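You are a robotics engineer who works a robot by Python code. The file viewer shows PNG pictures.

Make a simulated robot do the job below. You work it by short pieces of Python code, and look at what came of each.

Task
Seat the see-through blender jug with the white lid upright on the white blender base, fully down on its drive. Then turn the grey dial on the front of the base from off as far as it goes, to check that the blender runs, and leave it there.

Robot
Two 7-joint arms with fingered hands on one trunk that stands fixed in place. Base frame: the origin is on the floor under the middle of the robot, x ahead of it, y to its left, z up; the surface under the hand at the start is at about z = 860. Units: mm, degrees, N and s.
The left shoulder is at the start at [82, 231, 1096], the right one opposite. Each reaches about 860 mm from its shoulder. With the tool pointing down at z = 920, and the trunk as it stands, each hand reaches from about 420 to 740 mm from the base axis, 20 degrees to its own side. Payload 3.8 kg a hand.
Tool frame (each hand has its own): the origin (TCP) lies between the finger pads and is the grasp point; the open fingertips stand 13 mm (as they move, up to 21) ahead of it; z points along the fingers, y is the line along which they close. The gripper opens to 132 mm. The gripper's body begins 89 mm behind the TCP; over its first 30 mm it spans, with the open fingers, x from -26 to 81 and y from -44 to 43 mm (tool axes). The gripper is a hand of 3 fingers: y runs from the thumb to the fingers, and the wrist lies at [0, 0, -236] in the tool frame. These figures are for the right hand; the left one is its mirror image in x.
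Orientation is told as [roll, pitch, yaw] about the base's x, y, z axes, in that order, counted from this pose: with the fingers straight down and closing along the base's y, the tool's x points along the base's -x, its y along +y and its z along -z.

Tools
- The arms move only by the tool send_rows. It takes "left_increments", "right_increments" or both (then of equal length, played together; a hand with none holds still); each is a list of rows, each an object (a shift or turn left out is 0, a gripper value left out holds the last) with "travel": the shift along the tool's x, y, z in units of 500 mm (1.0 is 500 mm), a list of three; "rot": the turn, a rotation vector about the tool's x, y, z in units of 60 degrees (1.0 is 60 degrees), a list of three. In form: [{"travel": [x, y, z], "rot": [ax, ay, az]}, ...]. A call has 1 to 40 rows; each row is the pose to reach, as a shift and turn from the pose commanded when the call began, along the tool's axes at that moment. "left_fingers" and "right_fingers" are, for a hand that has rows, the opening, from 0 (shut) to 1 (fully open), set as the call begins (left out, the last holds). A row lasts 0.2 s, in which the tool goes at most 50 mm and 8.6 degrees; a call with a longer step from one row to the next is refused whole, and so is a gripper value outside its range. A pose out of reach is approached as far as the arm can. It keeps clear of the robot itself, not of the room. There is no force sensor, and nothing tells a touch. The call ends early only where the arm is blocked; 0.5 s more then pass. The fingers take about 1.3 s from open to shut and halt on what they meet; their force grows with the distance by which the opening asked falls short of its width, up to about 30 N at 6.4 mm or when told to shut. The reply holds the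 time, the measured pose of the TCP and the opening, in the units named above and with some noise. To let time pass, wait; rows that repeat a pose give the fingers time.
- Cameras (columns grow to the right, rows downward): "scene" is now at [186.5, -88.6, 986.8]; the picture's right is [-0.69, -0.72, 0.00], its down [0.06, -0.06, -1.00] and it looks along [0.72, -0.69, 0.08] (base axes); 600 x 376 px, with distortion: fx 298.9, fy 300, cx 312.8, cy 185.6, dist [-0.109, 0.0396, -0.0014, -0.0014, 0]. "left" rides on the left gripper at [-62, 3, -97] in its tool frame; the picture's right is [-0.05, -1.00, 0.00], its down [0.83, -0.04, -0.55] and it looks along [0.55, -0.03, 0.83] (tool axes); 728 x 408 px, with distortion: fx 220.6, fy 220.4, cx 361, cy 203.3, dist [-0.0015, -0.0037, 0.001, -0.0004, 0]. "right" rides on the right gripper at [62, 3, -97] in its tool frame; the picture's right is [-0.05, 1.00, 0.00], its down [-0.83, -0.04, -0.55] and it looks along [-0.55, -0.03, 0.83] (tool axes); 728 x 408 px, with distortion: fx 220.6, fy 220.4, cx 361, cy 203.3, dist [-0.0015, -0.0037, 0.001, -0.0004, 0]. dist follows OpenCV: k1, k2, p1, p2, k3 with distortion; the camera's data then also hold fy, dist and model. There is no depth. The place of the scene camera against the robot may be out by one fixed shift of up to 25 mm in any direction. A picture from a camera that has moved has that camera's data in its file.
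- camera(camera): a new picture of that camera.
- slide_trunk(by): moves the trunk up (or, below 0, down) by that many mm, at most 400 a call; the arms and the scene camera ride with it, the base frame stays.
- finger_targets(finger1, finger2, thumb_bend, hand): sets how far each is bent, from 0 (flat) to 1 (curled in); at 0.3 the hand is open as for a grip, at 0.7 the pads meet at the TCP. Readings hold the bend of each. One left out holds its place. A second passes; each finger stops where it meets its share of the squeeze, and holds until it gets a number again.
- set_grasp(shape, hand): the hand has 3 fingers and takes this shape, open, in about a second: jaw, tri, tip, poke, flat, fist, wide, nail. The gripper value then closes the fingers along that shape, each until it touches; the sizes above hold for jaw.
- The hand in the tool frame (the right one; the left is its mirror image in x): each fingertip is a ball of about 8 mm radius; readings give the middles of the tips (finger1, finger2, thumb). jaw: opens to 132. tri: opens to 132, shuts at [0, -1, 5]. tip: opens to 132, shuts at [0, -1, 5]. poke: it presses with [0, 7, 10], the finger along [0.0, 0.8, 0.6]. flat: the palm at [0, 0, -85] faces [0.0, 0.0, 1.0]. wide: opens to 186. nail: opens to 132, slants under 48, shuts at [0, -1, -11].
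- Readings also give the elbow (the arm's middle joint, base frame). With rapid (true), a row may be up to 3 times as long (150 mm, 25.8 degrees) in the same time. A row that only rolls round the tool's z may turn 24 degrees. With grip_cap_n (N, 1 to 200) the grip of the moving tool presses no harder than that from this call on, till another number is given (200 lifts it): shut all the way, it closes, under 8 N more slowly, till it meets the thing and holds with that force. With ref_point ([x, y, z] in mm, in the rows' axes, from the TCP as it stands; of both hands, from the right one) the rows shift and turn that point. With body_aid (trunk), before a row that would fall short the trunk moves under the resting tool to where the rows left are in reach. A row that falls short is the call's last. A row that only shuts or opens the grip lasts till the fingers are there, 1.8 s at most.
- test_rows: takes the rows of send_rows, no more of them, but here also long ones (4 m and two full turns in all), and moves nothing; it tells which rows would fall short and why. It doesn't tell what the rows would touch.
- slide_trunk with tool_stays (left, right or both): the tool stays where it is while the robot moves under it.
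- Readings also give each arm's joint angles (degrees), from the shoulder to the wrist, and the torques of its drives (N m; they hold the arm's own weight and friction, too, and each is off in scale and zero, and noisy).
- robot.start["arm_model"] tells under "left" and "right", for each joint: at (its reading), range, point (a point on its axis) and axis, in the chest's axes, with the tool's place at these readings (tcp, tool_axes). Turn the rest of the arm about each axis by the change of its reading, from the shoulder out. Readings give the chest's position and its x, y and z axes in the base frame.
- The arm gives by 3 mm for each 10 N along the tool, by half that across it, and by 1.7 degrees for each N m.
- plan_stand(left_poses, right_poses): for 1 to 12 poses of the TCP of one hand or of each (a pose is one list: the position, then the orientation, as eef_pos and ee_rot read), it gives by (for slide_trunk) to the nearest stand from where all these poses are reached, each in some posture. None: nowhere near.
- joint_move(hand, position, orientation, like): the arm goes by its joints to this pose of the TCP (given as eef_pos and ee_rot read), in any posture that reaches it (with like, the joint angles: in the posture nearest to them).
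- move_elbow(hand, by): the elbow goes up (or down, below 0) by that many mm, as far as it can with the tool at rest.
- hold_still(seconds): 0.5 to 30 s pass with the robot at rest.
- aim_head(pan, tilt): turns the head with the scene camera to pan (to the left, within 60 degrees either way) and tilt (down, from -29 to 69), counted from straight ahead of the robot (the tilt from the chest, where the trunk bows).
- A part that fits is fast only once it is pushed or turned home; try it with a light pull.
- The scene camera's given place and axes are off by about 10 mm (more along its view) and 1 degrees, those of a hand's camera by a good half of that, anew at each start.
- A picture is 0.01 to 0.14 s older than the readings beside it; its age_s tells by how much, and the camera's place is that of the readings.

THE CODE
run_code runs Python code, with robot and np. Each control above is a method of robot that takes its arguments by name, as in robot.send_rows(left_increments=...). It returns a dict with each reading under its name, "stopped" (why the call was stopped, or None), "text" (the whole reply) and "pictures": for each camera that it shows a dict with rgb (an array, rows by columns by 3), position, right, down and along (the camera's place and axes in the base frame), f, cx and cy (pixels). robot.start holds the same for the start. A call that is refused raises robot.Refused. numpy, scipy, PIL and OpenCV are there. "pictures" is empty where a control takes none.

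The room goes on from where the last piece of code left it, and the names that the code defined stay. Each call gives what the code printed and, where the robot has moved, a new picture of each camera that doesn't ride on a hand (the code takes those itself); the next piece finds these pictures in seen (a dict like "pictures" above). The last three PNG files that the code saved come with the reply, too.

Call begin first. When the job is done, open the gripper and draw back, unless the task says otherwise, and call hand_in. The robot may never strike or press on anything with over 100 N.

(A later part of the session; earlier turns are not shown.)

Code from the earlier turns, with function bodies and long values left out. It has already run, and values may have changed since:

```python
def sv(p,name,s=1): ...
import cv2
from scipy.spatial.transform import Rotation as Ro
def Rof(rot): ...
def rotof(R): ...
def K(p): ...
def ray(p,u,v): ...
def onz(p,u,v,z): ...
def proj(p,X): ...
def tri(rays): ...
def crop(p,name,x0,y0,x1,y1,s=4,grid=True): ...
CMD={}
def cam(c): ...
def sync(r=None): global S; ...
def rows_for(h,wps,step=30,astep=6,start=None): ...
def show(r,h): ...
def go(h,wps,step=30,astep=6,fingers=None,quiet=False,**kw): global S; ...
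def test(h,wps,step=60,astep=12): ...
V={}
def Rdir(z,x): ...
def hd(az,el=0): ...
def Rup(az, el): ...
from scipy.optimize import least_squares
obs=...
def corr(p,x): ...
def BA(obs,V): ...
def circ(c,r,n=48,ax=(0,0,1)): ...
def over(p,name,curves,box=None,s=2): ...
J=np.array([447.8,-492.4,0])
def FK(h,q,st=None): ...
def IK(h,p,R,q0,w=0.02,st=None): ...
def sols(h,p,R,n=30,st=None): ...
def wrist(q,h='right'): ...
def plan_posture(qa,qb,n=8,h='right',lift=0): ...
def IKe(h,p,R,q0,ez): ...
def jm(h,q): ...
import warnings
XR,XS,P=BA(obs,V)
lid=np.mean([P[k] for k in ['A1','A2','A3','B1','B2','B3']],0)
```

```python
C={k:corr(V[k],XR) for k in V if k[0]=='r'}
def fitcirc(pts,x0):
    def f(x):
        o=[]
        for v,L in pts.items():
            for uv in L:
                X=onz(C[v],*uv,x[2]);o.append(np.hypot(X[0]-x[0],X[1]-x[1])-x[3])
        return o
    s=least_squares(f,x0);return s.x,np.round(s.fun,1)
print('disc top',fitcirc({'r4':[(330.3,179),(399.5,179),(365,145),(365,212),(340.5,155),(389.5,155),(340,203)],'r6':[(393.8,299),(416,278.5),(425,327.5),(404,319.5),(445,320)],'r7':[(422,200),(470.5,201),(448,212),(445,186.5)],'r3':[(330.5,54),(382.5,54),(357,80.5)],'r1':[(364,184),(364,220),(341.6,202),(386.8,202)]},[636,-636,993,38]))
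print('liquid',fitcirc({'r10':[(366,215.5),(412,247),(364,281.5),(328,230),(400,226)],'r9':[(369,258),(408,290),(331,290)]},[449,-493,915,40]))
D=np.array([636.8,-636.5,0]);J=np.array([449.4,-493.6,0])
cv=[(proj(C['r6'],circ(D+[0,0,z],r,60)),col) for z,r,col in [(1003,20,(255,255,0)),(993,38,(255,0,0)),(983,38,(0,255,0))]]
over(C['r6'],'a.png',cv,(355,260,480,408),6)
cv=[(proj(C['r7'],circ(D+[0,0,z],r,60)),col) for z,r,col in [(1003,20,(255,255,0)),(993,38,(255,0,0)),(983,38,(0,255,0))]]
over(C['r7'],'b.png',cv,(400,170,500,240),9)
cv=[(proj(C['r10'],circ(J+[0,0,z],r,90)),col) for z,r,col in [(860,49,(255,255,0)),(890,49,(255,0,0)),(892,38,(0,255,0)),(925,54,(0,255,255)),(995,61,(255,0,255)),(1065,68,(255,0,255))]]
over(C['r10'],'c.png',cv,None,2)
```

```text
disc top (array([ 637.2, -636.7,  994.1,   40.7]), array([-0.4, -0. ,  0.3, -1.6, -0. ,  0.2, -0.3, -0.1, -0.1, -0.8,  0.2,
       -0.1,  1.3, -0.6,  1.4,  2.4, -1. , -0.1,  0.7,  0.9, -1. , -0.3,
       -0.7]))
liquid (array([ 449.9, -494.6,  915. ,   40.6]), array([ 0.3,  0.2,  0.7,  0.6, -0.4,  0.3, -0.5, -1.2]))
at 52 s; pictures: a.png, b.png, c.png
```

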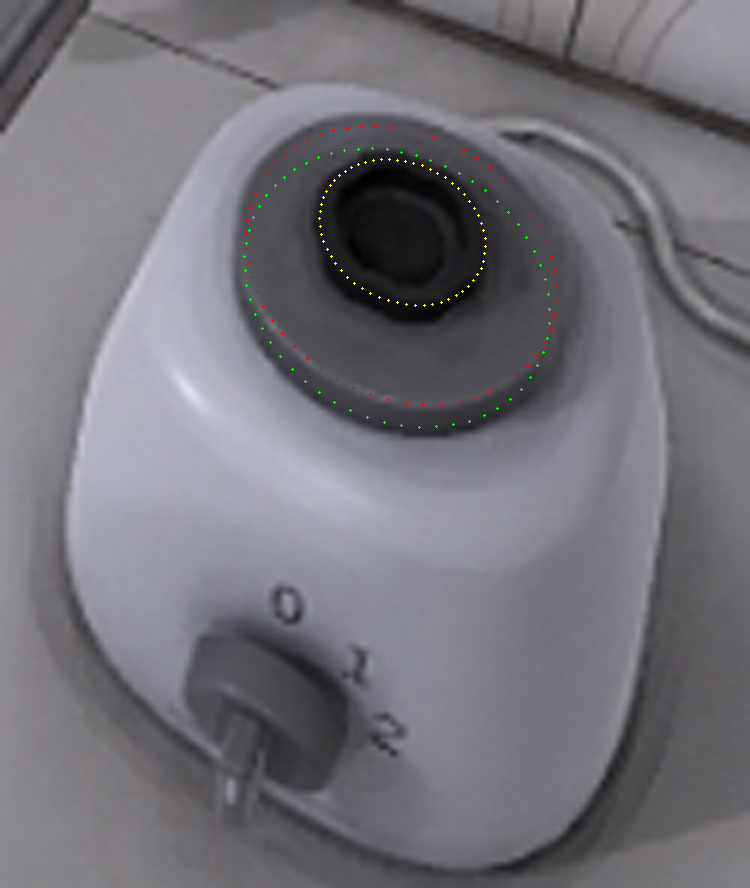

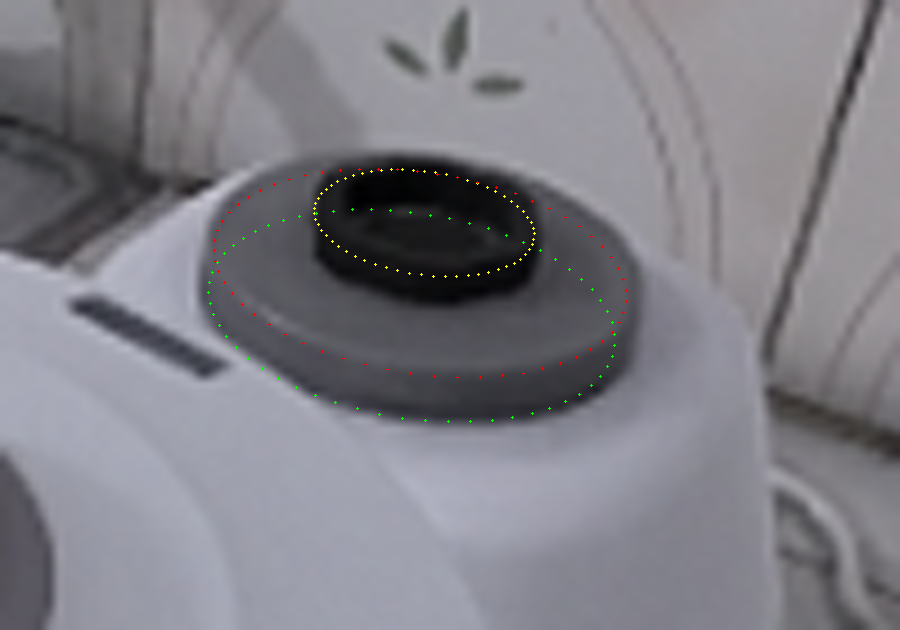

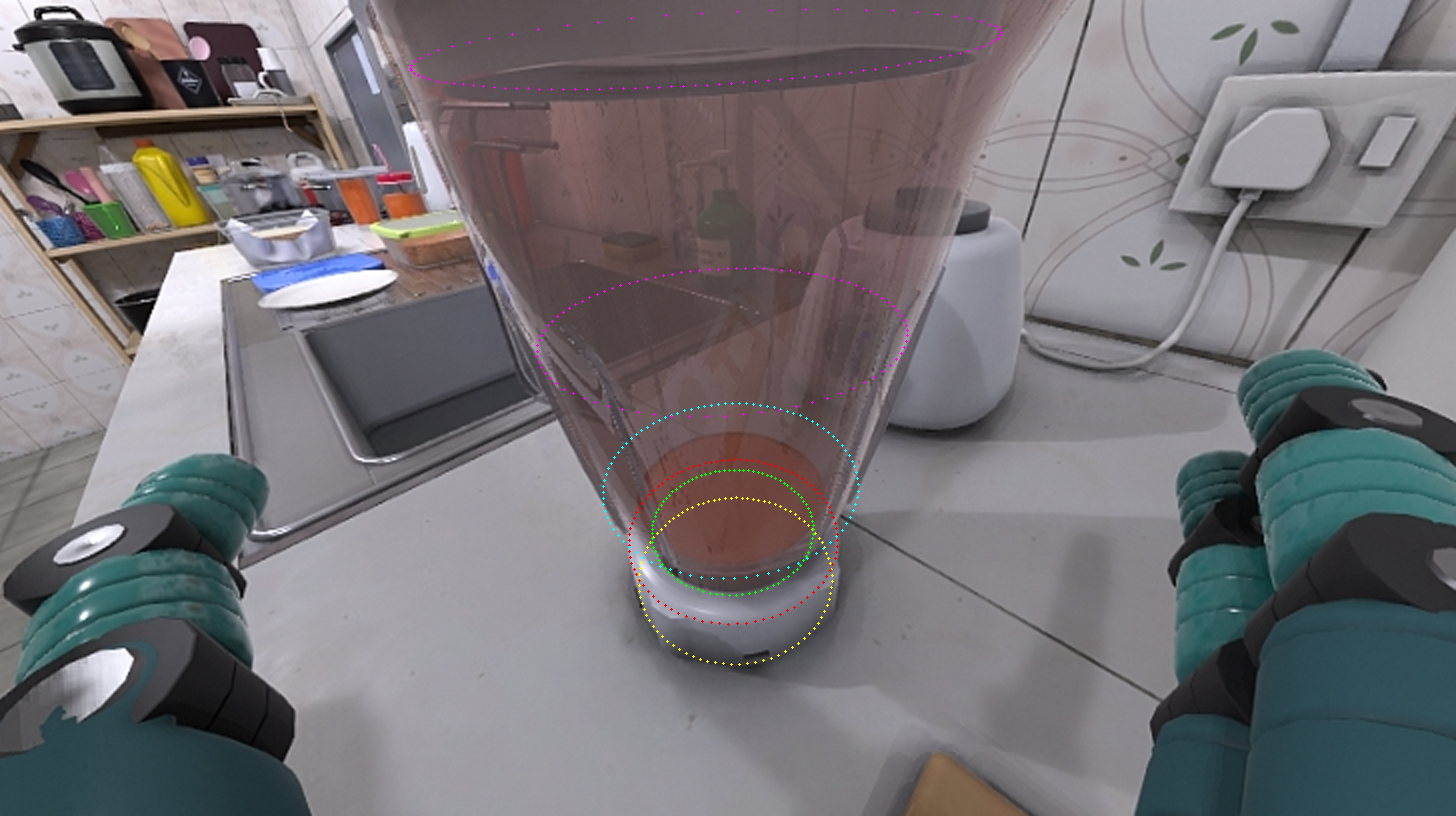

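```python
J=np.array([449.6,-493.9,0]);D=np.array([637,-636.6,0])
G=J+8*hd(0)+[0,0,982]
test('right',[(J-65*hd(0)+[0,0,982],Rup(0,0)),(G,Rup(0,0)),(G+[0,0,165],Rup(0,0)),(D+8*hd(-15)+[0,0,982+165],Rup(-15,0)),(D+8*hd(-15)+[0,0,982+120],Rup(-15,0))],step=30)
go('right',[(J-50*hd(0)+[0,0,982],Rup(0,0)),(J-20*hd(0)+[0,0,982],Rup(0,0))],step=12)
p=cam('right');sv(p,'a.png',2)
```

```text
every row is in reach
right fingertips at the last pose, as now bent (base frame): [[605.0, -735.0, 1114.0], [605.0, -735.0, 1090.0], [656.0, -537.0, 1101.0]]
t 53.3 stopped None | right pos [427.7, -495.2, 982.1] rot [-108.5, 89.9, 71.4] open 186.1
   q [-21.7, 46.1, 20.1, 118.1, 24.5, -3.5, 117.1] tau [-0.08, 8.72, 6.15, 4.65, 0.14, 0.74, 0.0] elbow [-107.8, -478.3, 982.3] chest [-10.3, 0.5, 1176.9]
   err [-1.9 -1.3  0.1] 0.14
at 53 s; pictures: scene, a.png
```

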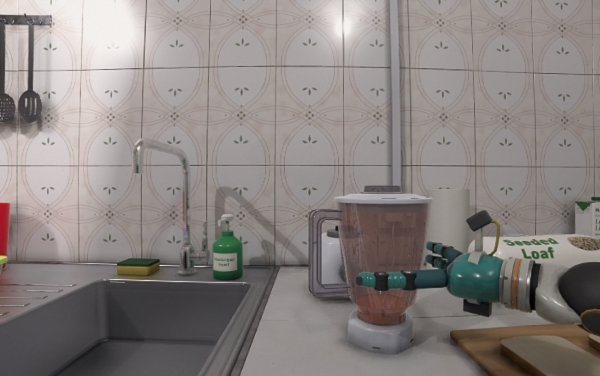

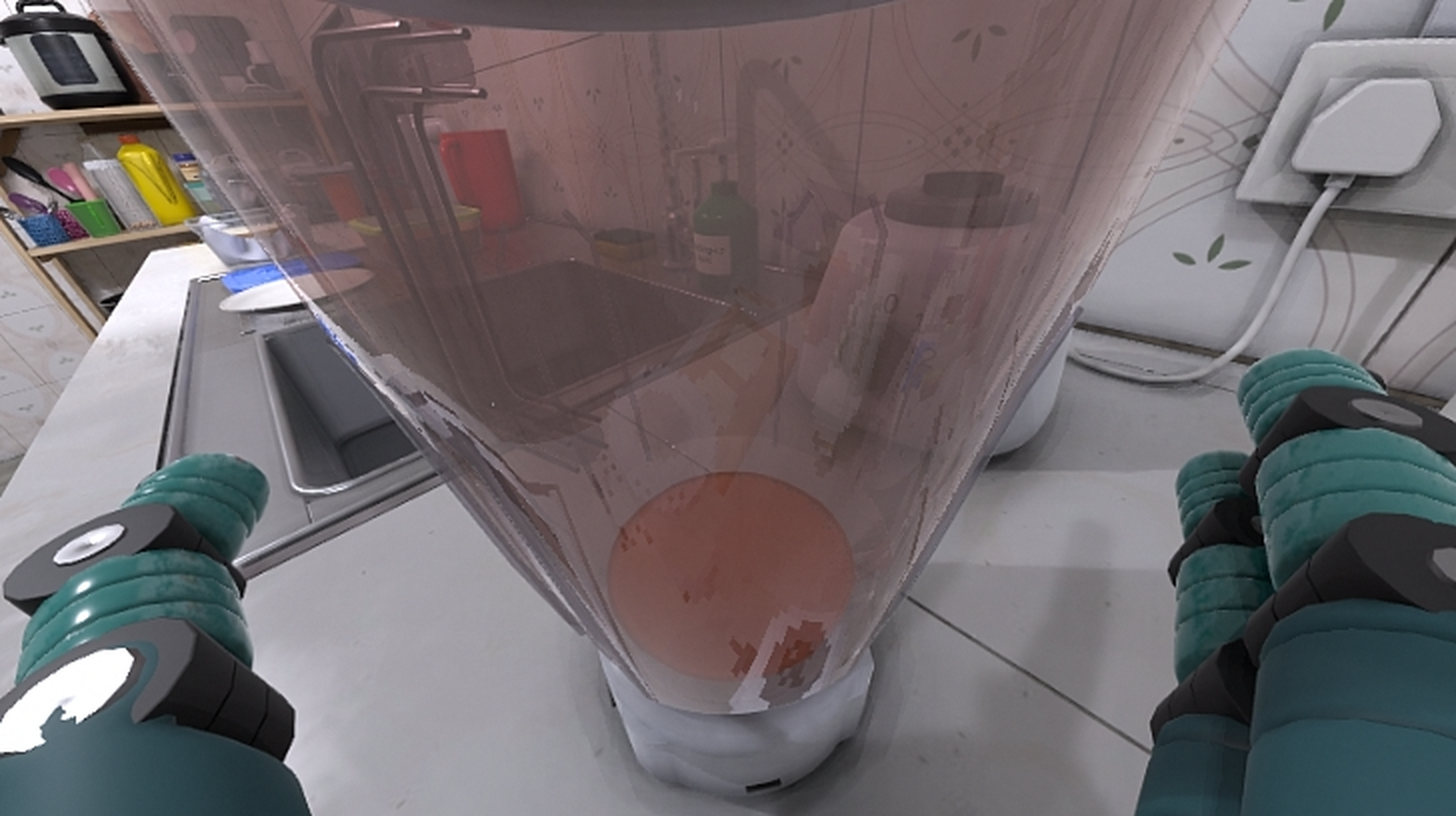

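```python
print(S['left_joint angles'],S['left_eef_pos'])
sync()
RL=Rdir(hd(-45,-5),hd(-135))
for tp_ in [[640,-250,1060],[660,-270,1060]]:
    test('left',[([480,0,1130],Rof([0,-30,10])),([560,-120,1110],Rdir(hd(-40,-35),hd(-130))),(tp_,RL)])
```

```text
[110.4, 47.2, -72.7, 94.9, -72.1, 95.6, 12.9] [439.8, 60.0, 1099.5]
every row is in reach
left fingertips at the last pose, as now bent (base frame): [[648.0, -243.0, 1005.0], [631.0, -260.0, 1005.0], [646.0, -257.0, 1114.0]]
every row is in reach
left fingertips at the last pose, as now bent (base frame): [[668.0, -263.0, 1005.0], [651.0, -280.0, 1006.0], [666.0, -277.0, 1114.0]]
at 54 s; pictures: scene
```

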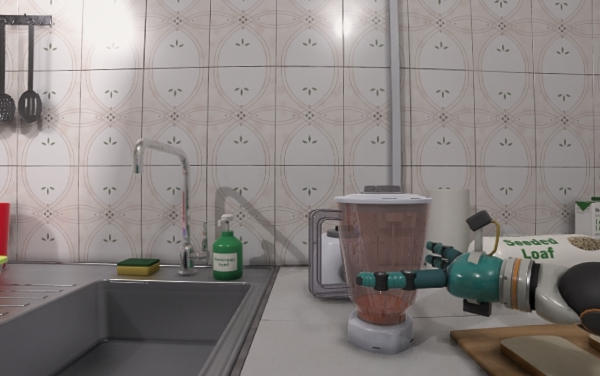

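```python
go('left',[([480,0,1130],Rof([0,-30,10])),([560,-120,1110],Rdir(hd(-40,-35),hd(-130)))],fingers=0.8,astep=7)
V['l1']=cam('left')
go('left',[([660,-270,1040],RL)])
V['l2']=cam('left');sv(V['l1'],'a.png',2);sv(V['l2'],'b.png',2)
```

```text
t 57.5 stopped None | left pos [559.0, -120.6, 1109.5] rot [-55.1, 0.1, 50.1] open 146.6
   q [98.1, 36.2, -68.7, 99.3, -127.8, 56.7, 56.0] tau [15.97, 3.76, 7.11, -0.23, -0.59, -0.29, 0.01] elbow [346.6, 294.1, 1223.1] chest [-11.7, 0.0, 1178.4]
   err [-1.  -0.6 -0.5] 0.17
!!! off [-21.   32.9  13.1] 6.842052091722844
clock: 59.5
left_eef_pos: [639.0, -237.1, 1053.1]
left_ee_rot: [-78.2, 0.5, 45.6]
left_opening: 146.6
left_shape: wide
left_bend: [0.22, 0.22, 0.19]
left_fingertips: [[-12.2, 81.5, 0.8], [12.6, 82.8, 0.8], [-0.1, -84.1, -1.5]]
left_joint angles: [66.4, -4.3, -29.4, 66.8, -163.2, 34.7, 13.2]
left_joint torques: [15.78, -1.36, 3.07, 5.29, -0.17, -0.91, 0.07]
left_elbow: [284.6, 142.1, 1015.9]
left hand out of reach, approached as far as the arm can: row 6 (row 6: joint 5 at its end (1 is at the shoulder); short by 14.0 mm and 2.0 degrees)
right_eef_pos: [427.8, -495.7, 982.0]
right_ee_rot: [-114.6, 89.9, 65.4]
right_opening: 186.1
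right_shape: wide
right_bend: [0.01, 0.01, 0.0]
right_fingertips: [[12.6, 102.5, -13.9], [-12.1, 102.8, -12.4], [0.4, -102.4, -16.2]]
right_joint angles: [-21.6, 46.1, 19.7, 117.7, 24.5, -3.4, 117.0]
right_joint torques: [-0.07, 8.69, 5.86, 4.14, 0.05, 0.9, -0.03]
right_elbow: [-105.0, -480.7, 985.7]
left joints allow a turn about the tool's z of: [190.0, -180.0]
trunk travel left (down, up): [-475.0, 7.0]
chest position: [-11.6, -0.1, 1178.4]
chest axes: [[0.9882, 0.0, -0.1531], [0.0, 1.0, 0.0001], [0.1531, -0.0001, 0.9882]]
head pan, tilt: [-45.9, -0.1]
t 59.5 stopped None | left pos [639.0, -237.1, 1053.1] rot [-78.2, 0.5, 45.6] open 146.6
   q [66.4, -4.3, -29.4, 66.8, -163.2, 34.7, 13.2] tau [15.78, -1.36, 3.07, 5.29, -0.17, -0.91, 0.07] elbow [284.6, 142.1, 1015.9] chest [-11.6, -0.1, 1178.4]
   err [-21.   32.9  13.1] 6.84
at 60 s; pictures: scene, a.png, b.png
```

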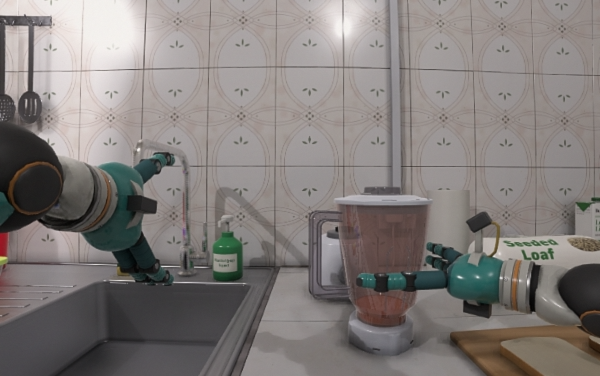

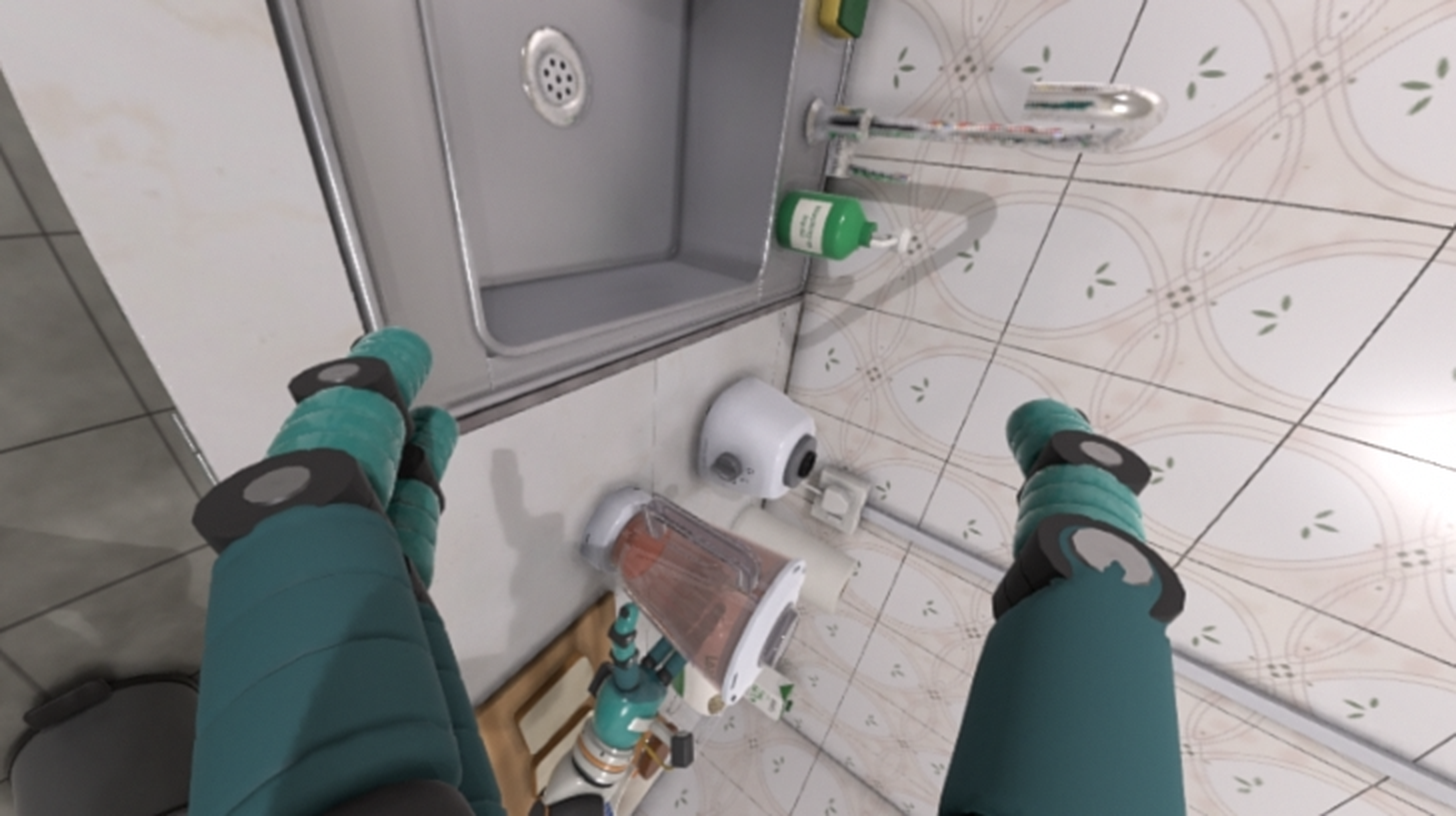

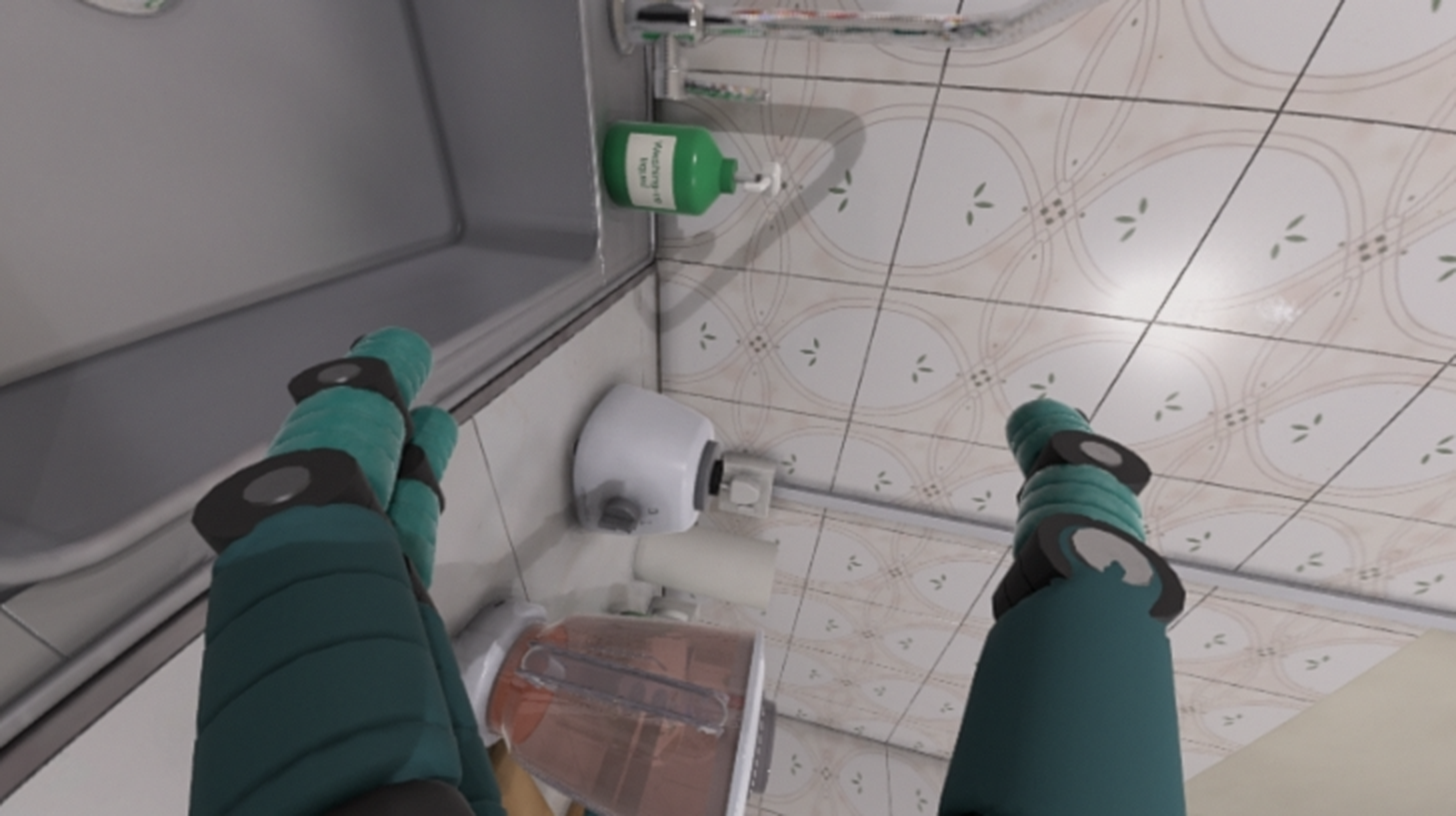

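```python
def avgcam(c,n=4):
    ps=[cam(c) for i in range(n)];p=dict(ps[-1]);p['rgb']=np.mean([q['rgb'] for q in ps],0).round().astype(np.uint8);return p
V['l3']=avgcam('left');V['s4']=avgcam('scene')
sync()
go('right',[(G,Rup(0,0))],step=8)
sync();print(CMD['right'][0]-G)
go('right',[(G,Rup(0,0))],fingers=0.78)
V['r11']=cam('right');sv(V['r11'],'a.png',2)
crop(cam('scene'),'b.png',295,175,495,365,4)
```

```text
t 61.3 stopped None | right pos [458.1, -493.0, 982.1] rot [-99.2, 89.8, 80.7] open 186.1
   q [-15.5, 46.7, 17.2, 114.3, 24.4, -5.6, 116.1] tau [2.53, 8.99, 5.57, 4.25, 0.12, 0.72, 0.01] elbow [-73.8, -481.1, 976.3] chest [-11.6, 0.0, 1178.3]
   err [0.5 0.9 0.1] 0.22
[ 0.6  1.1 -0.1]
t 62.6 stopped None | right pos [459.1, -494.6, 981.5] rot [28.7, 89.9, -151.0] open 150.6
   q [-16.0, 47.4, 17.1, 114.2, 24.8, -5.1, 116.3] tau [2.02, 9.26, 6.38, 4.84, -0.02, 0.73, 0.0] elbow [-78.4, -485.4, 975.7] chest [-11.5, 0.0, 1178.3]
   err [ 1.5 -0.7 -0.5] 0.32
at 63 s; pictures: scene, a.png, b.png
```

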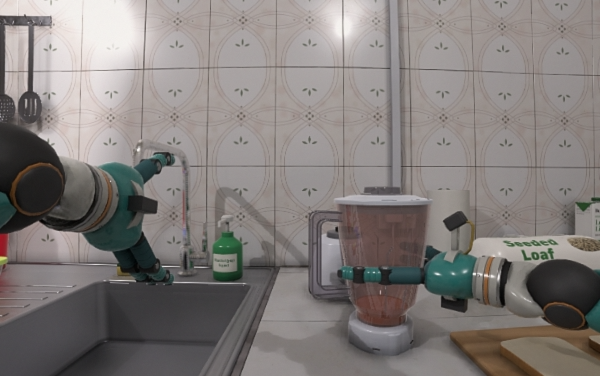

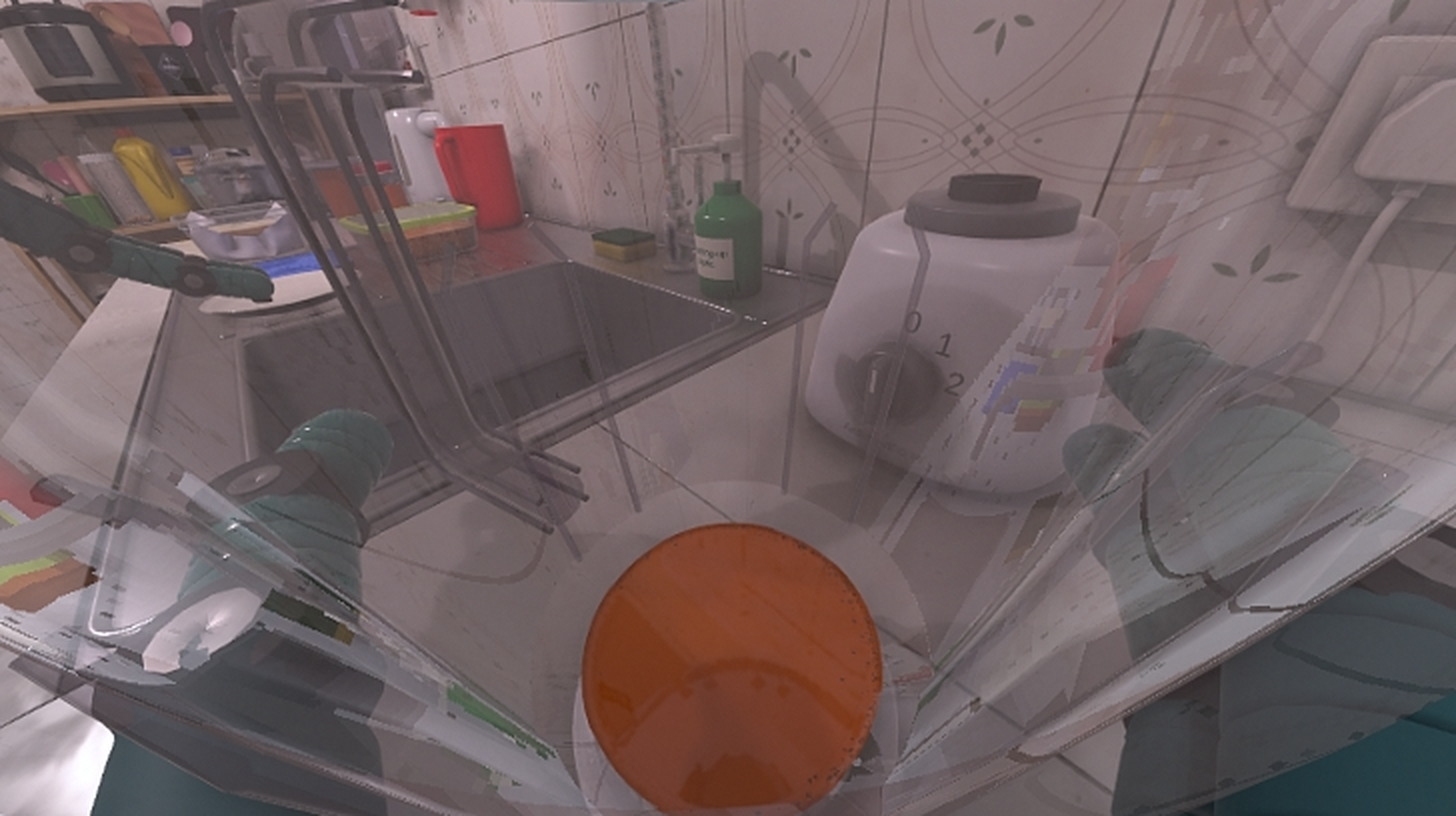

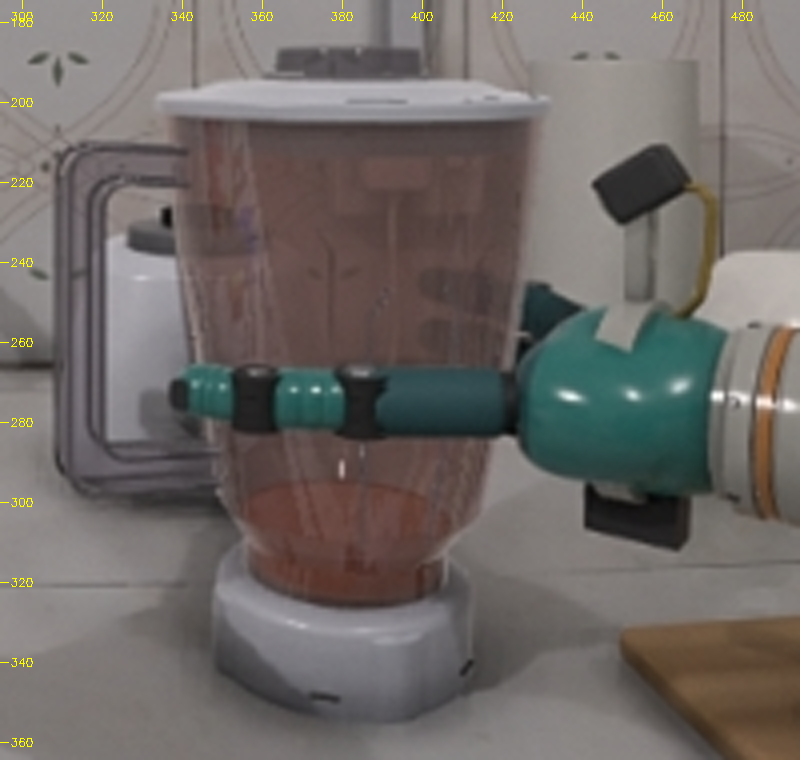

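```python
print(S['right_joint torques'])
r=go('right',[(G,Rup(0,0))],fingers=0.69);print(r['right_bend'],r['right_fingertips'])
r=go('right',[(G,Rup(0,0))],fingers=0.0);print(r['right_bend'],r['right_fingertips'])
r=robot.hold_still(seconds=1);S=r;show(r,'right');print(r['right_bend'],r['right_fingertips'])
st_grasp=r
V['r12']=avgcam('right');sv(V['r12'],'a.png',2)
V['s5']=avgcam('scene');V['l4']=avgcam('left')
crop(V['s5'],'b.png',295,175,495,365,4)
d=np.abs(V['s5']['rgb'].astype(int)-V['s4']['rgb']).astype(np.uint8)*3
crop({'rgb':np.ascontiguousarray(np.dstack([V['s5']['rgb'][...,1],V['s4']['rgb'][...,1],V['s4']['rgb'][...,1]]))},'c.png',295,175,495,365,4)
```

```text
[2.02, 9.26, 6.38, 4.84, -0.02, 0.73, 0.0]
t 63.9 stopped None | right pos [459.6, -494.6, 981.4] rot [57.5, 89.8, -122.3] open 126.7
   q [-15.9, 47.3, 17.1, 114.1, 24.7, -5.0, 116.2] tau [2.48, 9.08, 6.26, 4.14, 0.1, 0.71, 0.03] elbow [-78.0, -484.6, 978.8] chest [-11.3, 0.0, 1178.3]
   err [ 2.  -0.7 -0.6] 0.28
[0.31, 0.32, 0.32] [[12.1, 72.8, 4.7], [-11.4, 70.7, 6.1], [0.5, -73.7, 4.5]]
t 64.8 stopped None | right pos [459.6, -495.1, 981.3] rot [44.3, 89.7, -135.5] open 119.1
   q [-15.9, 47.5, 17.1, 114.1, 24.8, -5.0, 116.2] tau [1.89, 8.46, 5.63, 4.76, 0.05, 0.85, -0.01] elbow [-75.9, -485.0, 977.6] chest [-11.4, -0.2, 1178.3]
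   err [ 2.  -1.2 -0.7] 0.36
[0.33, 0.37, 0.33] [[12.3, 69.5, 5.6], [-11.1, 62.7, 5.2], [0.3, -70.8, 3.1]]
t 65.8 stopped None | right pos [459.5, -494.6, 981.2] rot [33.2, 89.8, -146.5] open 114.4
   q [-15.9, 47.4, 17.1, 114.1, 24.8, -5.0, 116.2] tau [2.23, 8.88, 6.94, 4.28, 0.13, 1.02, 0.04] elbow [-75.9, -485.0, 977.6] chest [-11.4, 0.0, 1178.3]
[0.36, 0.38, 0.35] [[12.5, 64.9, 6.2], [-11.9, 61.4, 5.4], [-0.5, -65.3, 5.5]]
at 66 s; pictures: scene, a.png, b.png, c.png
```

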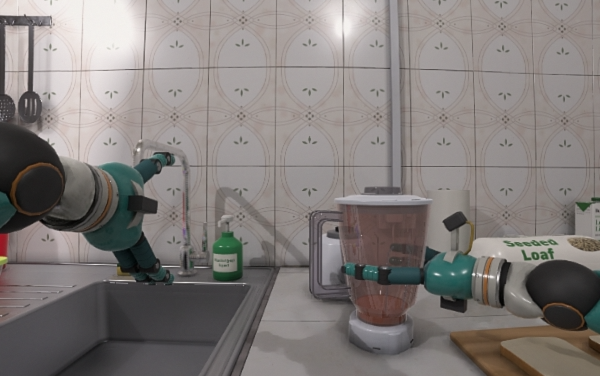

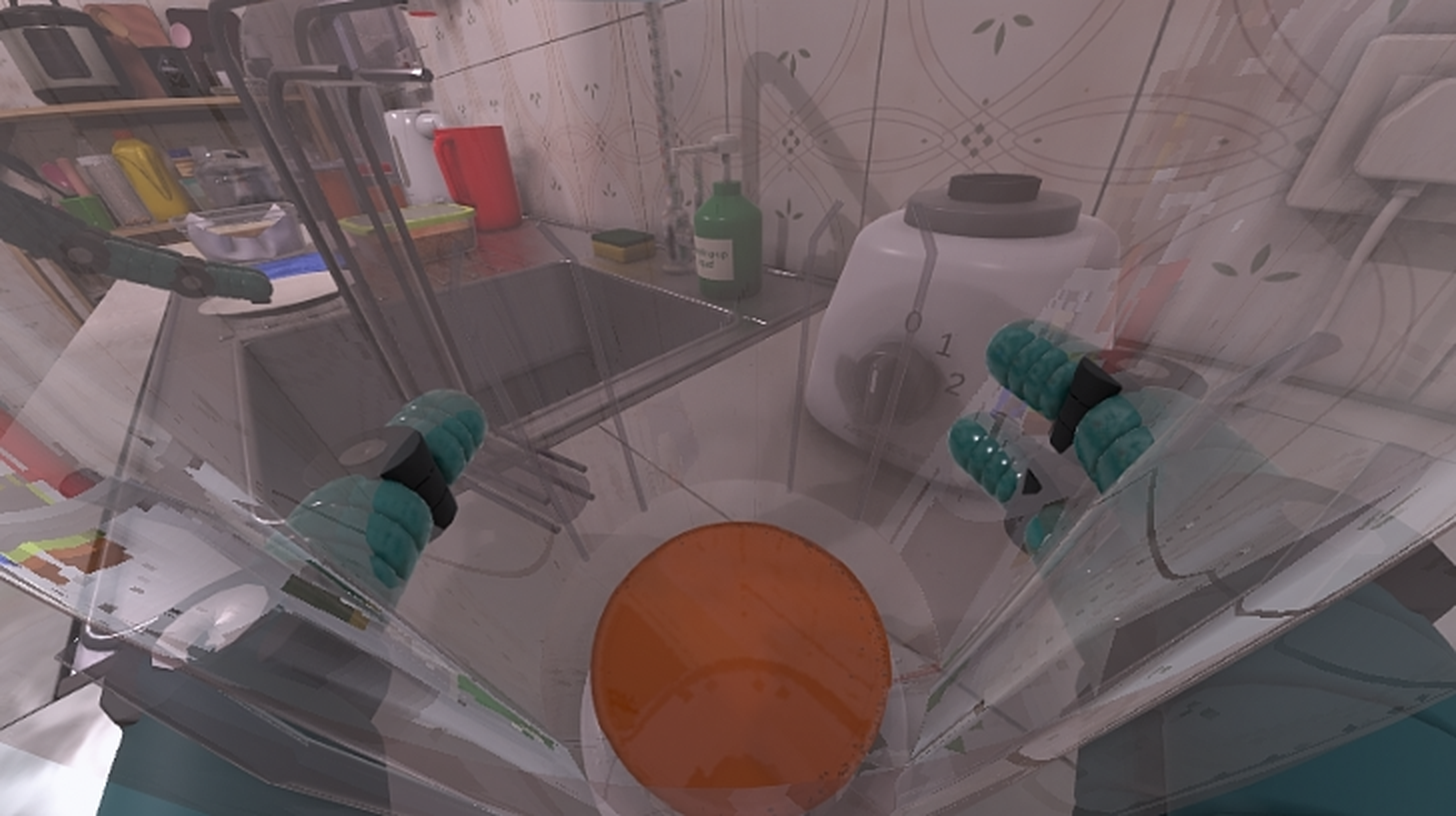

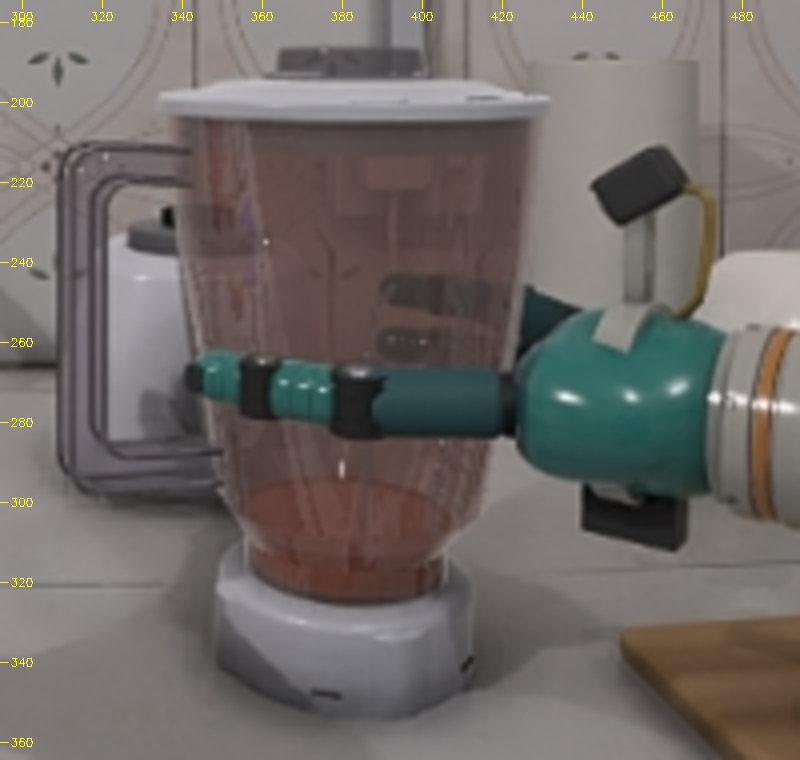

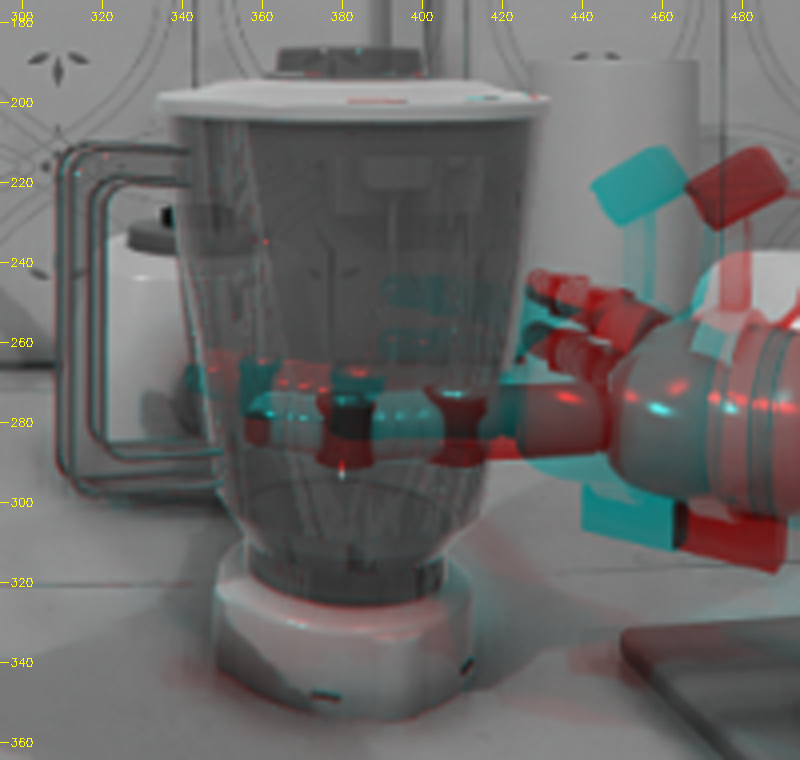

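```python
go('right',[(G+[0,0,25],Rup(0,0))],step=5)
r=robot.hold_still(seconds=1);S=r;show(r,'right');print(r['right_bend'],r['right_fingertips'])
V['r13']=avgcam('right');V['s6']=avgcam('scene')
def ana(a,b): return {'rgb':np.ascontiguousarray(np.dstack([a['rgb'][...,1],b['rgb'][...,1],b['rgb'][...,1]]))}
sv(ana(V['r13'],V['r12']),'a.png',2)
crop(V['s6'],'b.png',295,155,495,365,4)
```

```text
t 67.2 stopped None | right pos [458.3, -494.0, 1006.8] rot [44.1, 89.8, -135.6] open 114.4
   q [-16.5, 49.9, 19.1, 116.6, 22.9, -8.0, 121.1] tau [4.48, 10.22, 8.62, 5.83, 0.05, 1.92, 0.03] elbow [-75.3, -495.8, 989.5] chest [-12.3, -0.1, 1179.5]
   err [ 0.7 -0.1 -0.2] 0.36
t 68.2 stopped None | right pos [458.4, -494.1, 1007.0] rot [57.6, 89.8, -122.2] open 113.6
   q [-16.5, 49.9, 19.2, 116.6, 23.0, -8.0, 121.0] tau [4.06, 9.78, 8.48, 6.21, 0.0, 1.91, 0.05] elbow [-75.3, -495.8, 989.5] chest [-12.2, -0.2, 1179.4]
[0.36, 0.38, 0.35] [[12.3, 63.3, 6.4], [-11.9, 61.4, 5.4], [-0.2, -66.3, 4.6]]
at 68 s; pictures: scene, a.png, b.png
```

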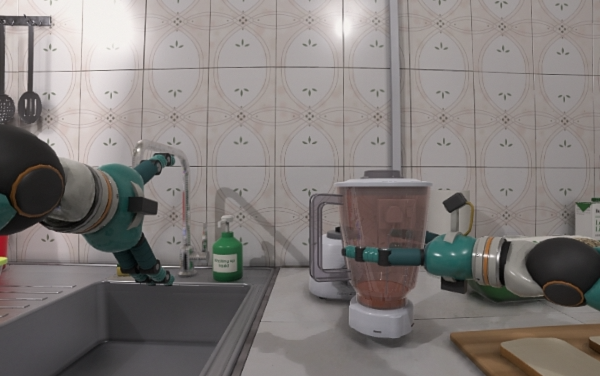

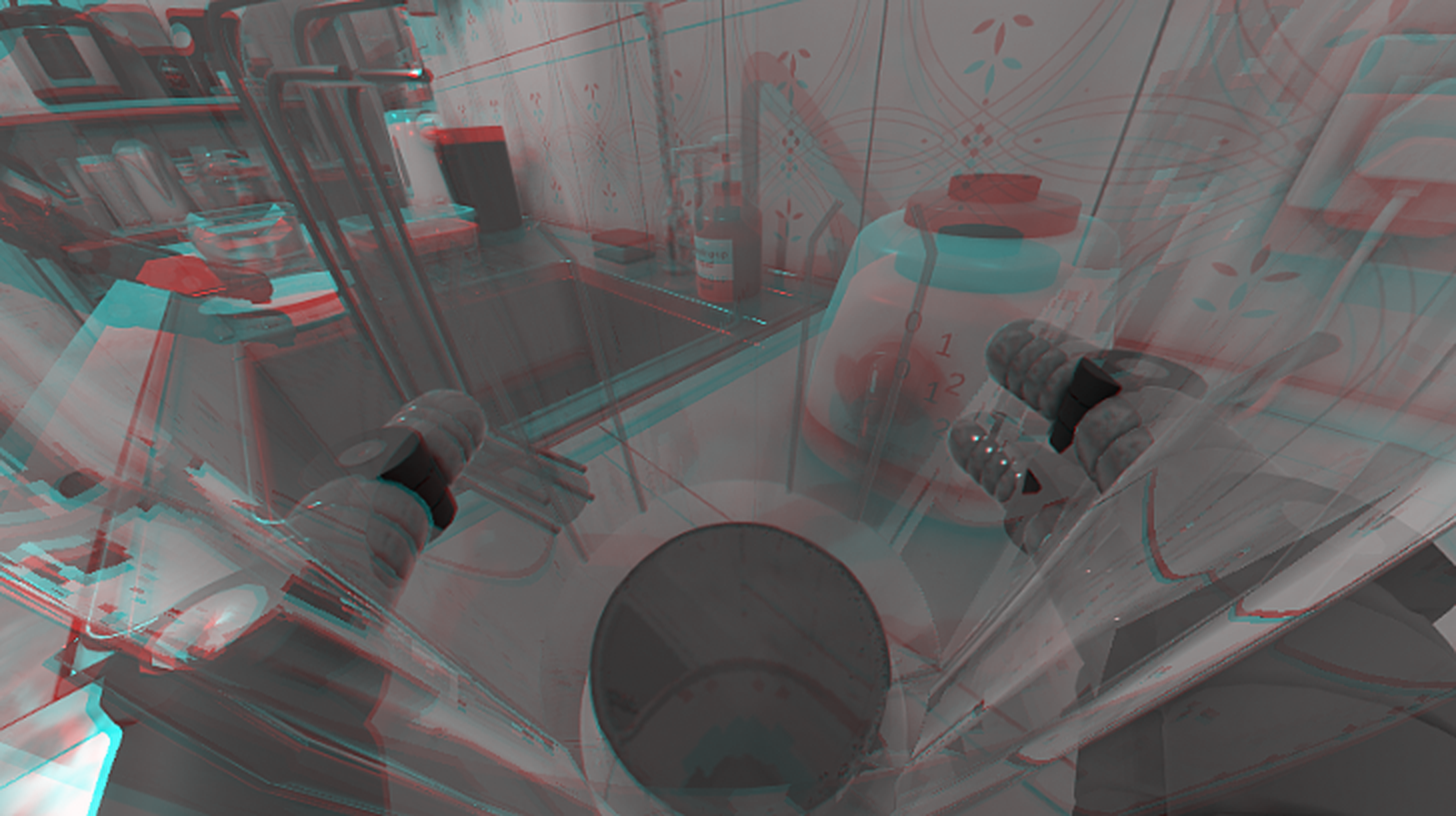

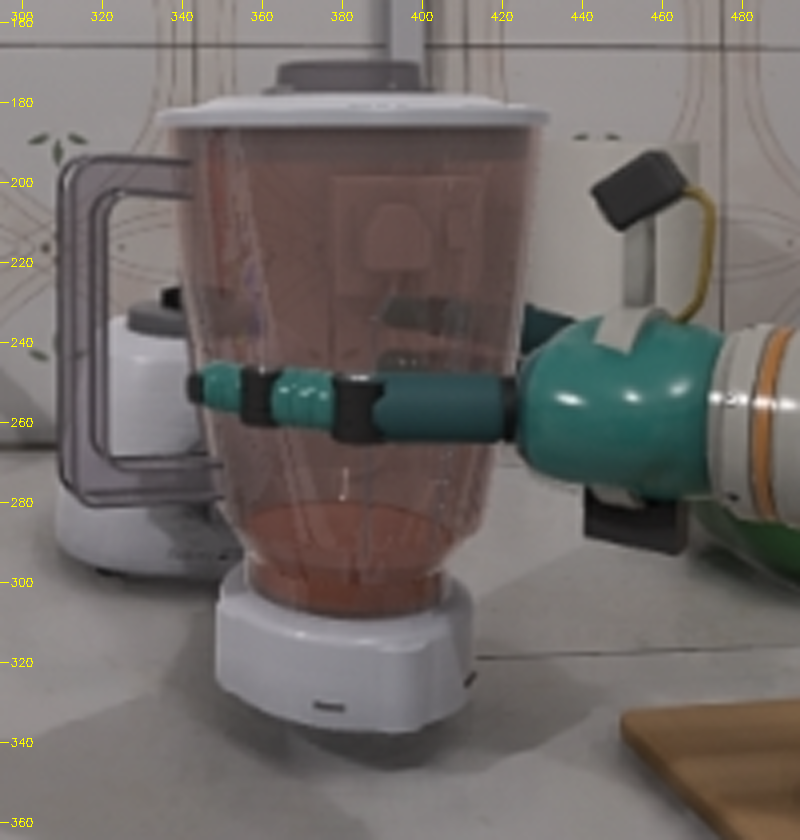

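```python
def liq(p,zrel_cam_known):
    im=p['rgb'].astype(float);m=((im[...,0]-im[...,2])>48).astype(np.uint8)
    m[:240]=0;m[:,:270]=0;m[:,470:]=0
    m=cv2.morphologyEx(m,cv2.MORPH_OPEN,np.ones((3,3)))
    c=max(cv2.findContours(m,cv2.RETR_EXTERNAL,cv2.CHAIN_APPROX_NONE)[0],key=cv2.contourArea)[:,0,:]
    c=c[c[:,1]<385];pc=corr(p,XR);z=pc['position'][2]-zrel_cam_known
    X=np.array([onz(pc,u,v,z) for u,v in c])
    s=least_squares(lambda x:np.hypot(X[:,0]-x[0],X[:,1]-x[1])-x[2],[X[:,0].mean(),X[:,1].mean(),40],loss='soft_l1')
    return s.x,z,np.std(s.fun)
h0=corr(V['r11'],XR)['position'][2]-915
for k in ['r11','r12','r13']: print(k,liq(V[k],h0),V[k]['position'])
go('right',[(G+[0,0,175],Rup(0,0))],step=15)
V['s7']=avgcam('scene');crop(V['s7'],'b.png',295,50,495,315,4)
print(liq(cam('right'),h0))
```

```text
r11 (array([ 451.5, -492.7,   40.5]), np.float64(915.0), np.float64(0.34120797855568546)) [ 361.8 -498.4 1044. ]
r12 (array([ 452.4, -495. ,   40.4]), np.float64(914.5886513067669), np.float64(0.41607767835760795)) [ 362.2 -498.4 1043.6]
r13 (array([ 450.9, -495.8,   40.4]), np.float64(941.0119970702506), np.float64(0.39011619328791386)) [ 361.1 -499.4 1070. ]
t 70.6 stopped None | right pos [460.2, -493.8, 1157.9] rot [40.5, 89.7, -139.4] open 113.3
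   q [-20.3, 66.5, 38.1, 126.0, 35.7, -23.0, 130.8] tau [4.56, 10.15, 9.45, 2.17, -0.48, 1.79, 0.05] elbow [-60.4, -544.7, 1077.4] chest [-9.7, 0.7, 1177.5]
   err [2.6 0.1 0.9] 0.32
(array([ 450.5, -492.3,   40.2]), np.float64(1092.0654153603198), np.float64(0.5352968697635929))
at 71 s; pictures: scene, b.png
```

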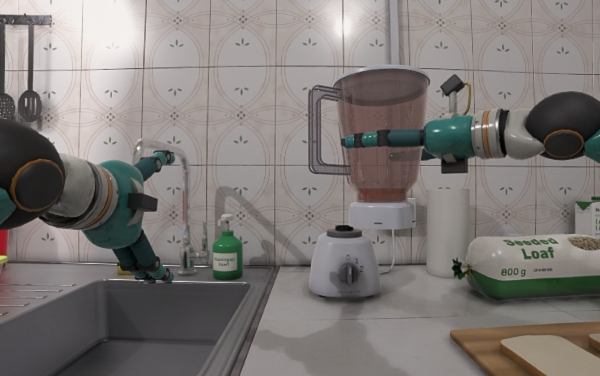

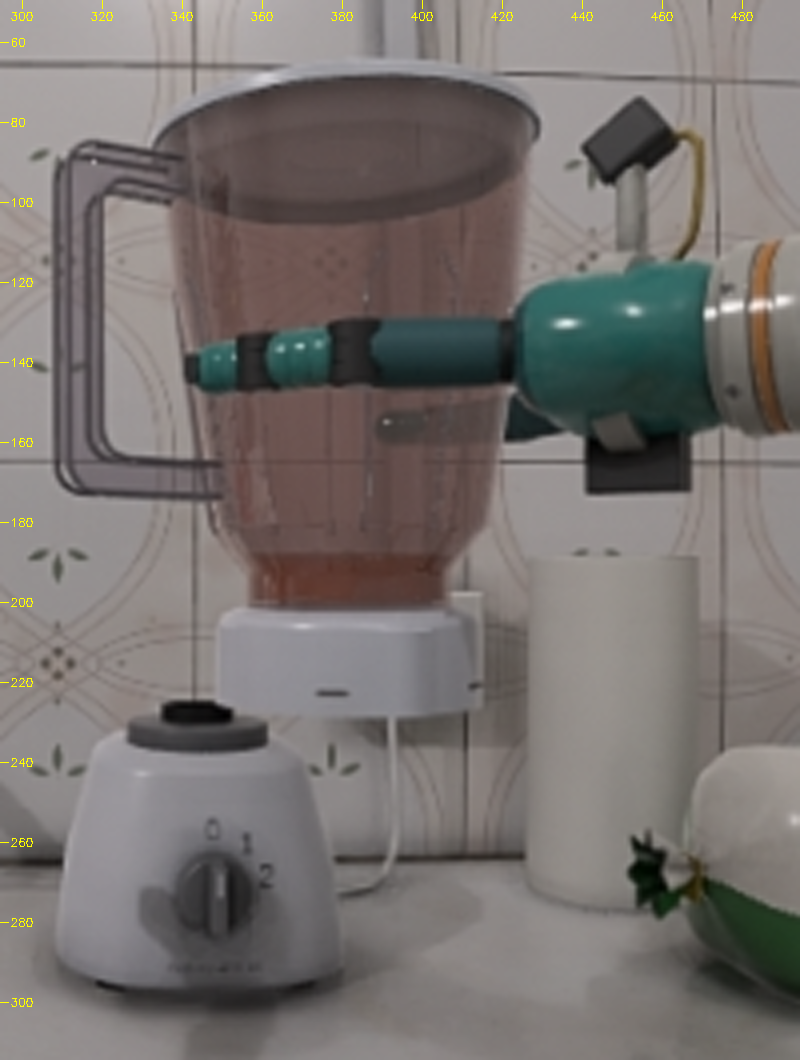

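```python
Tg=np.array(st_grasp['right_eef_pos']);Qg=Rof(st_grasp['right_ee_rot'])
jb=Qg.T@(np.array([451.0,-495.8,860])-Tg);print('jug foot in tool',jb)
def Rz(a): return Ro.from_euler('z',a,degrees=True).as_matrix()
Qs=Rz(-15)@Qg
def tool_for(foot,Q=None):
    Q=Qs if Q is None else Q
    return (np.array(foot,float)-Q@jb,Q)
def foot(r=None):
    r=r or S;Q=Rof(r['right_ee_rot']);f=np.array(r['right_eef_pos'])+Q@jb;ax=Q@Qg.T@[0,0,1]
    return f,np.degrees(ax[:2])
sync()
go('right',[tool_for(D+[0,0,1036])],step=15,astep=2)
r=robot.hold_still(seconds=.5);sync(r);print(foot())
go('right',[tool_for(D+[0,0,1016])],step=5)
r=robot.hold_still(seconds=.5);S=r;print(foot())
V['s8']=avgcam('scene');V['l5']=avgcam('left');V['r14']=avgcam('right')
crop(V['s8'],'a.png',290,170,400,270,9)
crop(V['l5'],'b.png',320,195,420,285,10)
sv(V['r14'],'c.png',2)
```

```text
jug foot in tool [-121.2    0.9   -8.2]
t 75.3 stopped None | right pos [643.5, -637.9, 1156.3] rot [142.6, 89.7, -51.9] open 112.8
   q [29.5, 70.8, 0.5, 77.9, 30.4, -18.8, 125.9] tau [12.94, 15.83, 9.51, 4.05, -0.34, 1.72, 0.07] elbow [125.5, -538.2, 1091.8] chest [-10.1, 0.6, 1178.0]
   err [-2.  -0.3 -0.9] 0.46
(array([ 635.4, -637. , 1034.8]), array([-0.2, -0.1]))
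t 77.1 stopped None | right pos [646.4, -637.7, 1137.6] rot [109.1, 89.7, -86.0] open 112.8
   q [29.0, 67.5, 1.8, 77.5, 27.4, -18.6, 125.3] tau [12.71, 16.02, 9.38, 4.9, -0.33, 1.8, 0.02] elbow [132.5, -529.5, 1072.3] chest [-10.0, 0.5, 1178.0]
   err [ 0.9 -0.1  0.4] 0.51
(array([ 638.3, -636.4, 1016.1]), array([-0.2,  0. ]))
at 78 s; pictures: scene, a.png, b.png, c.png
```

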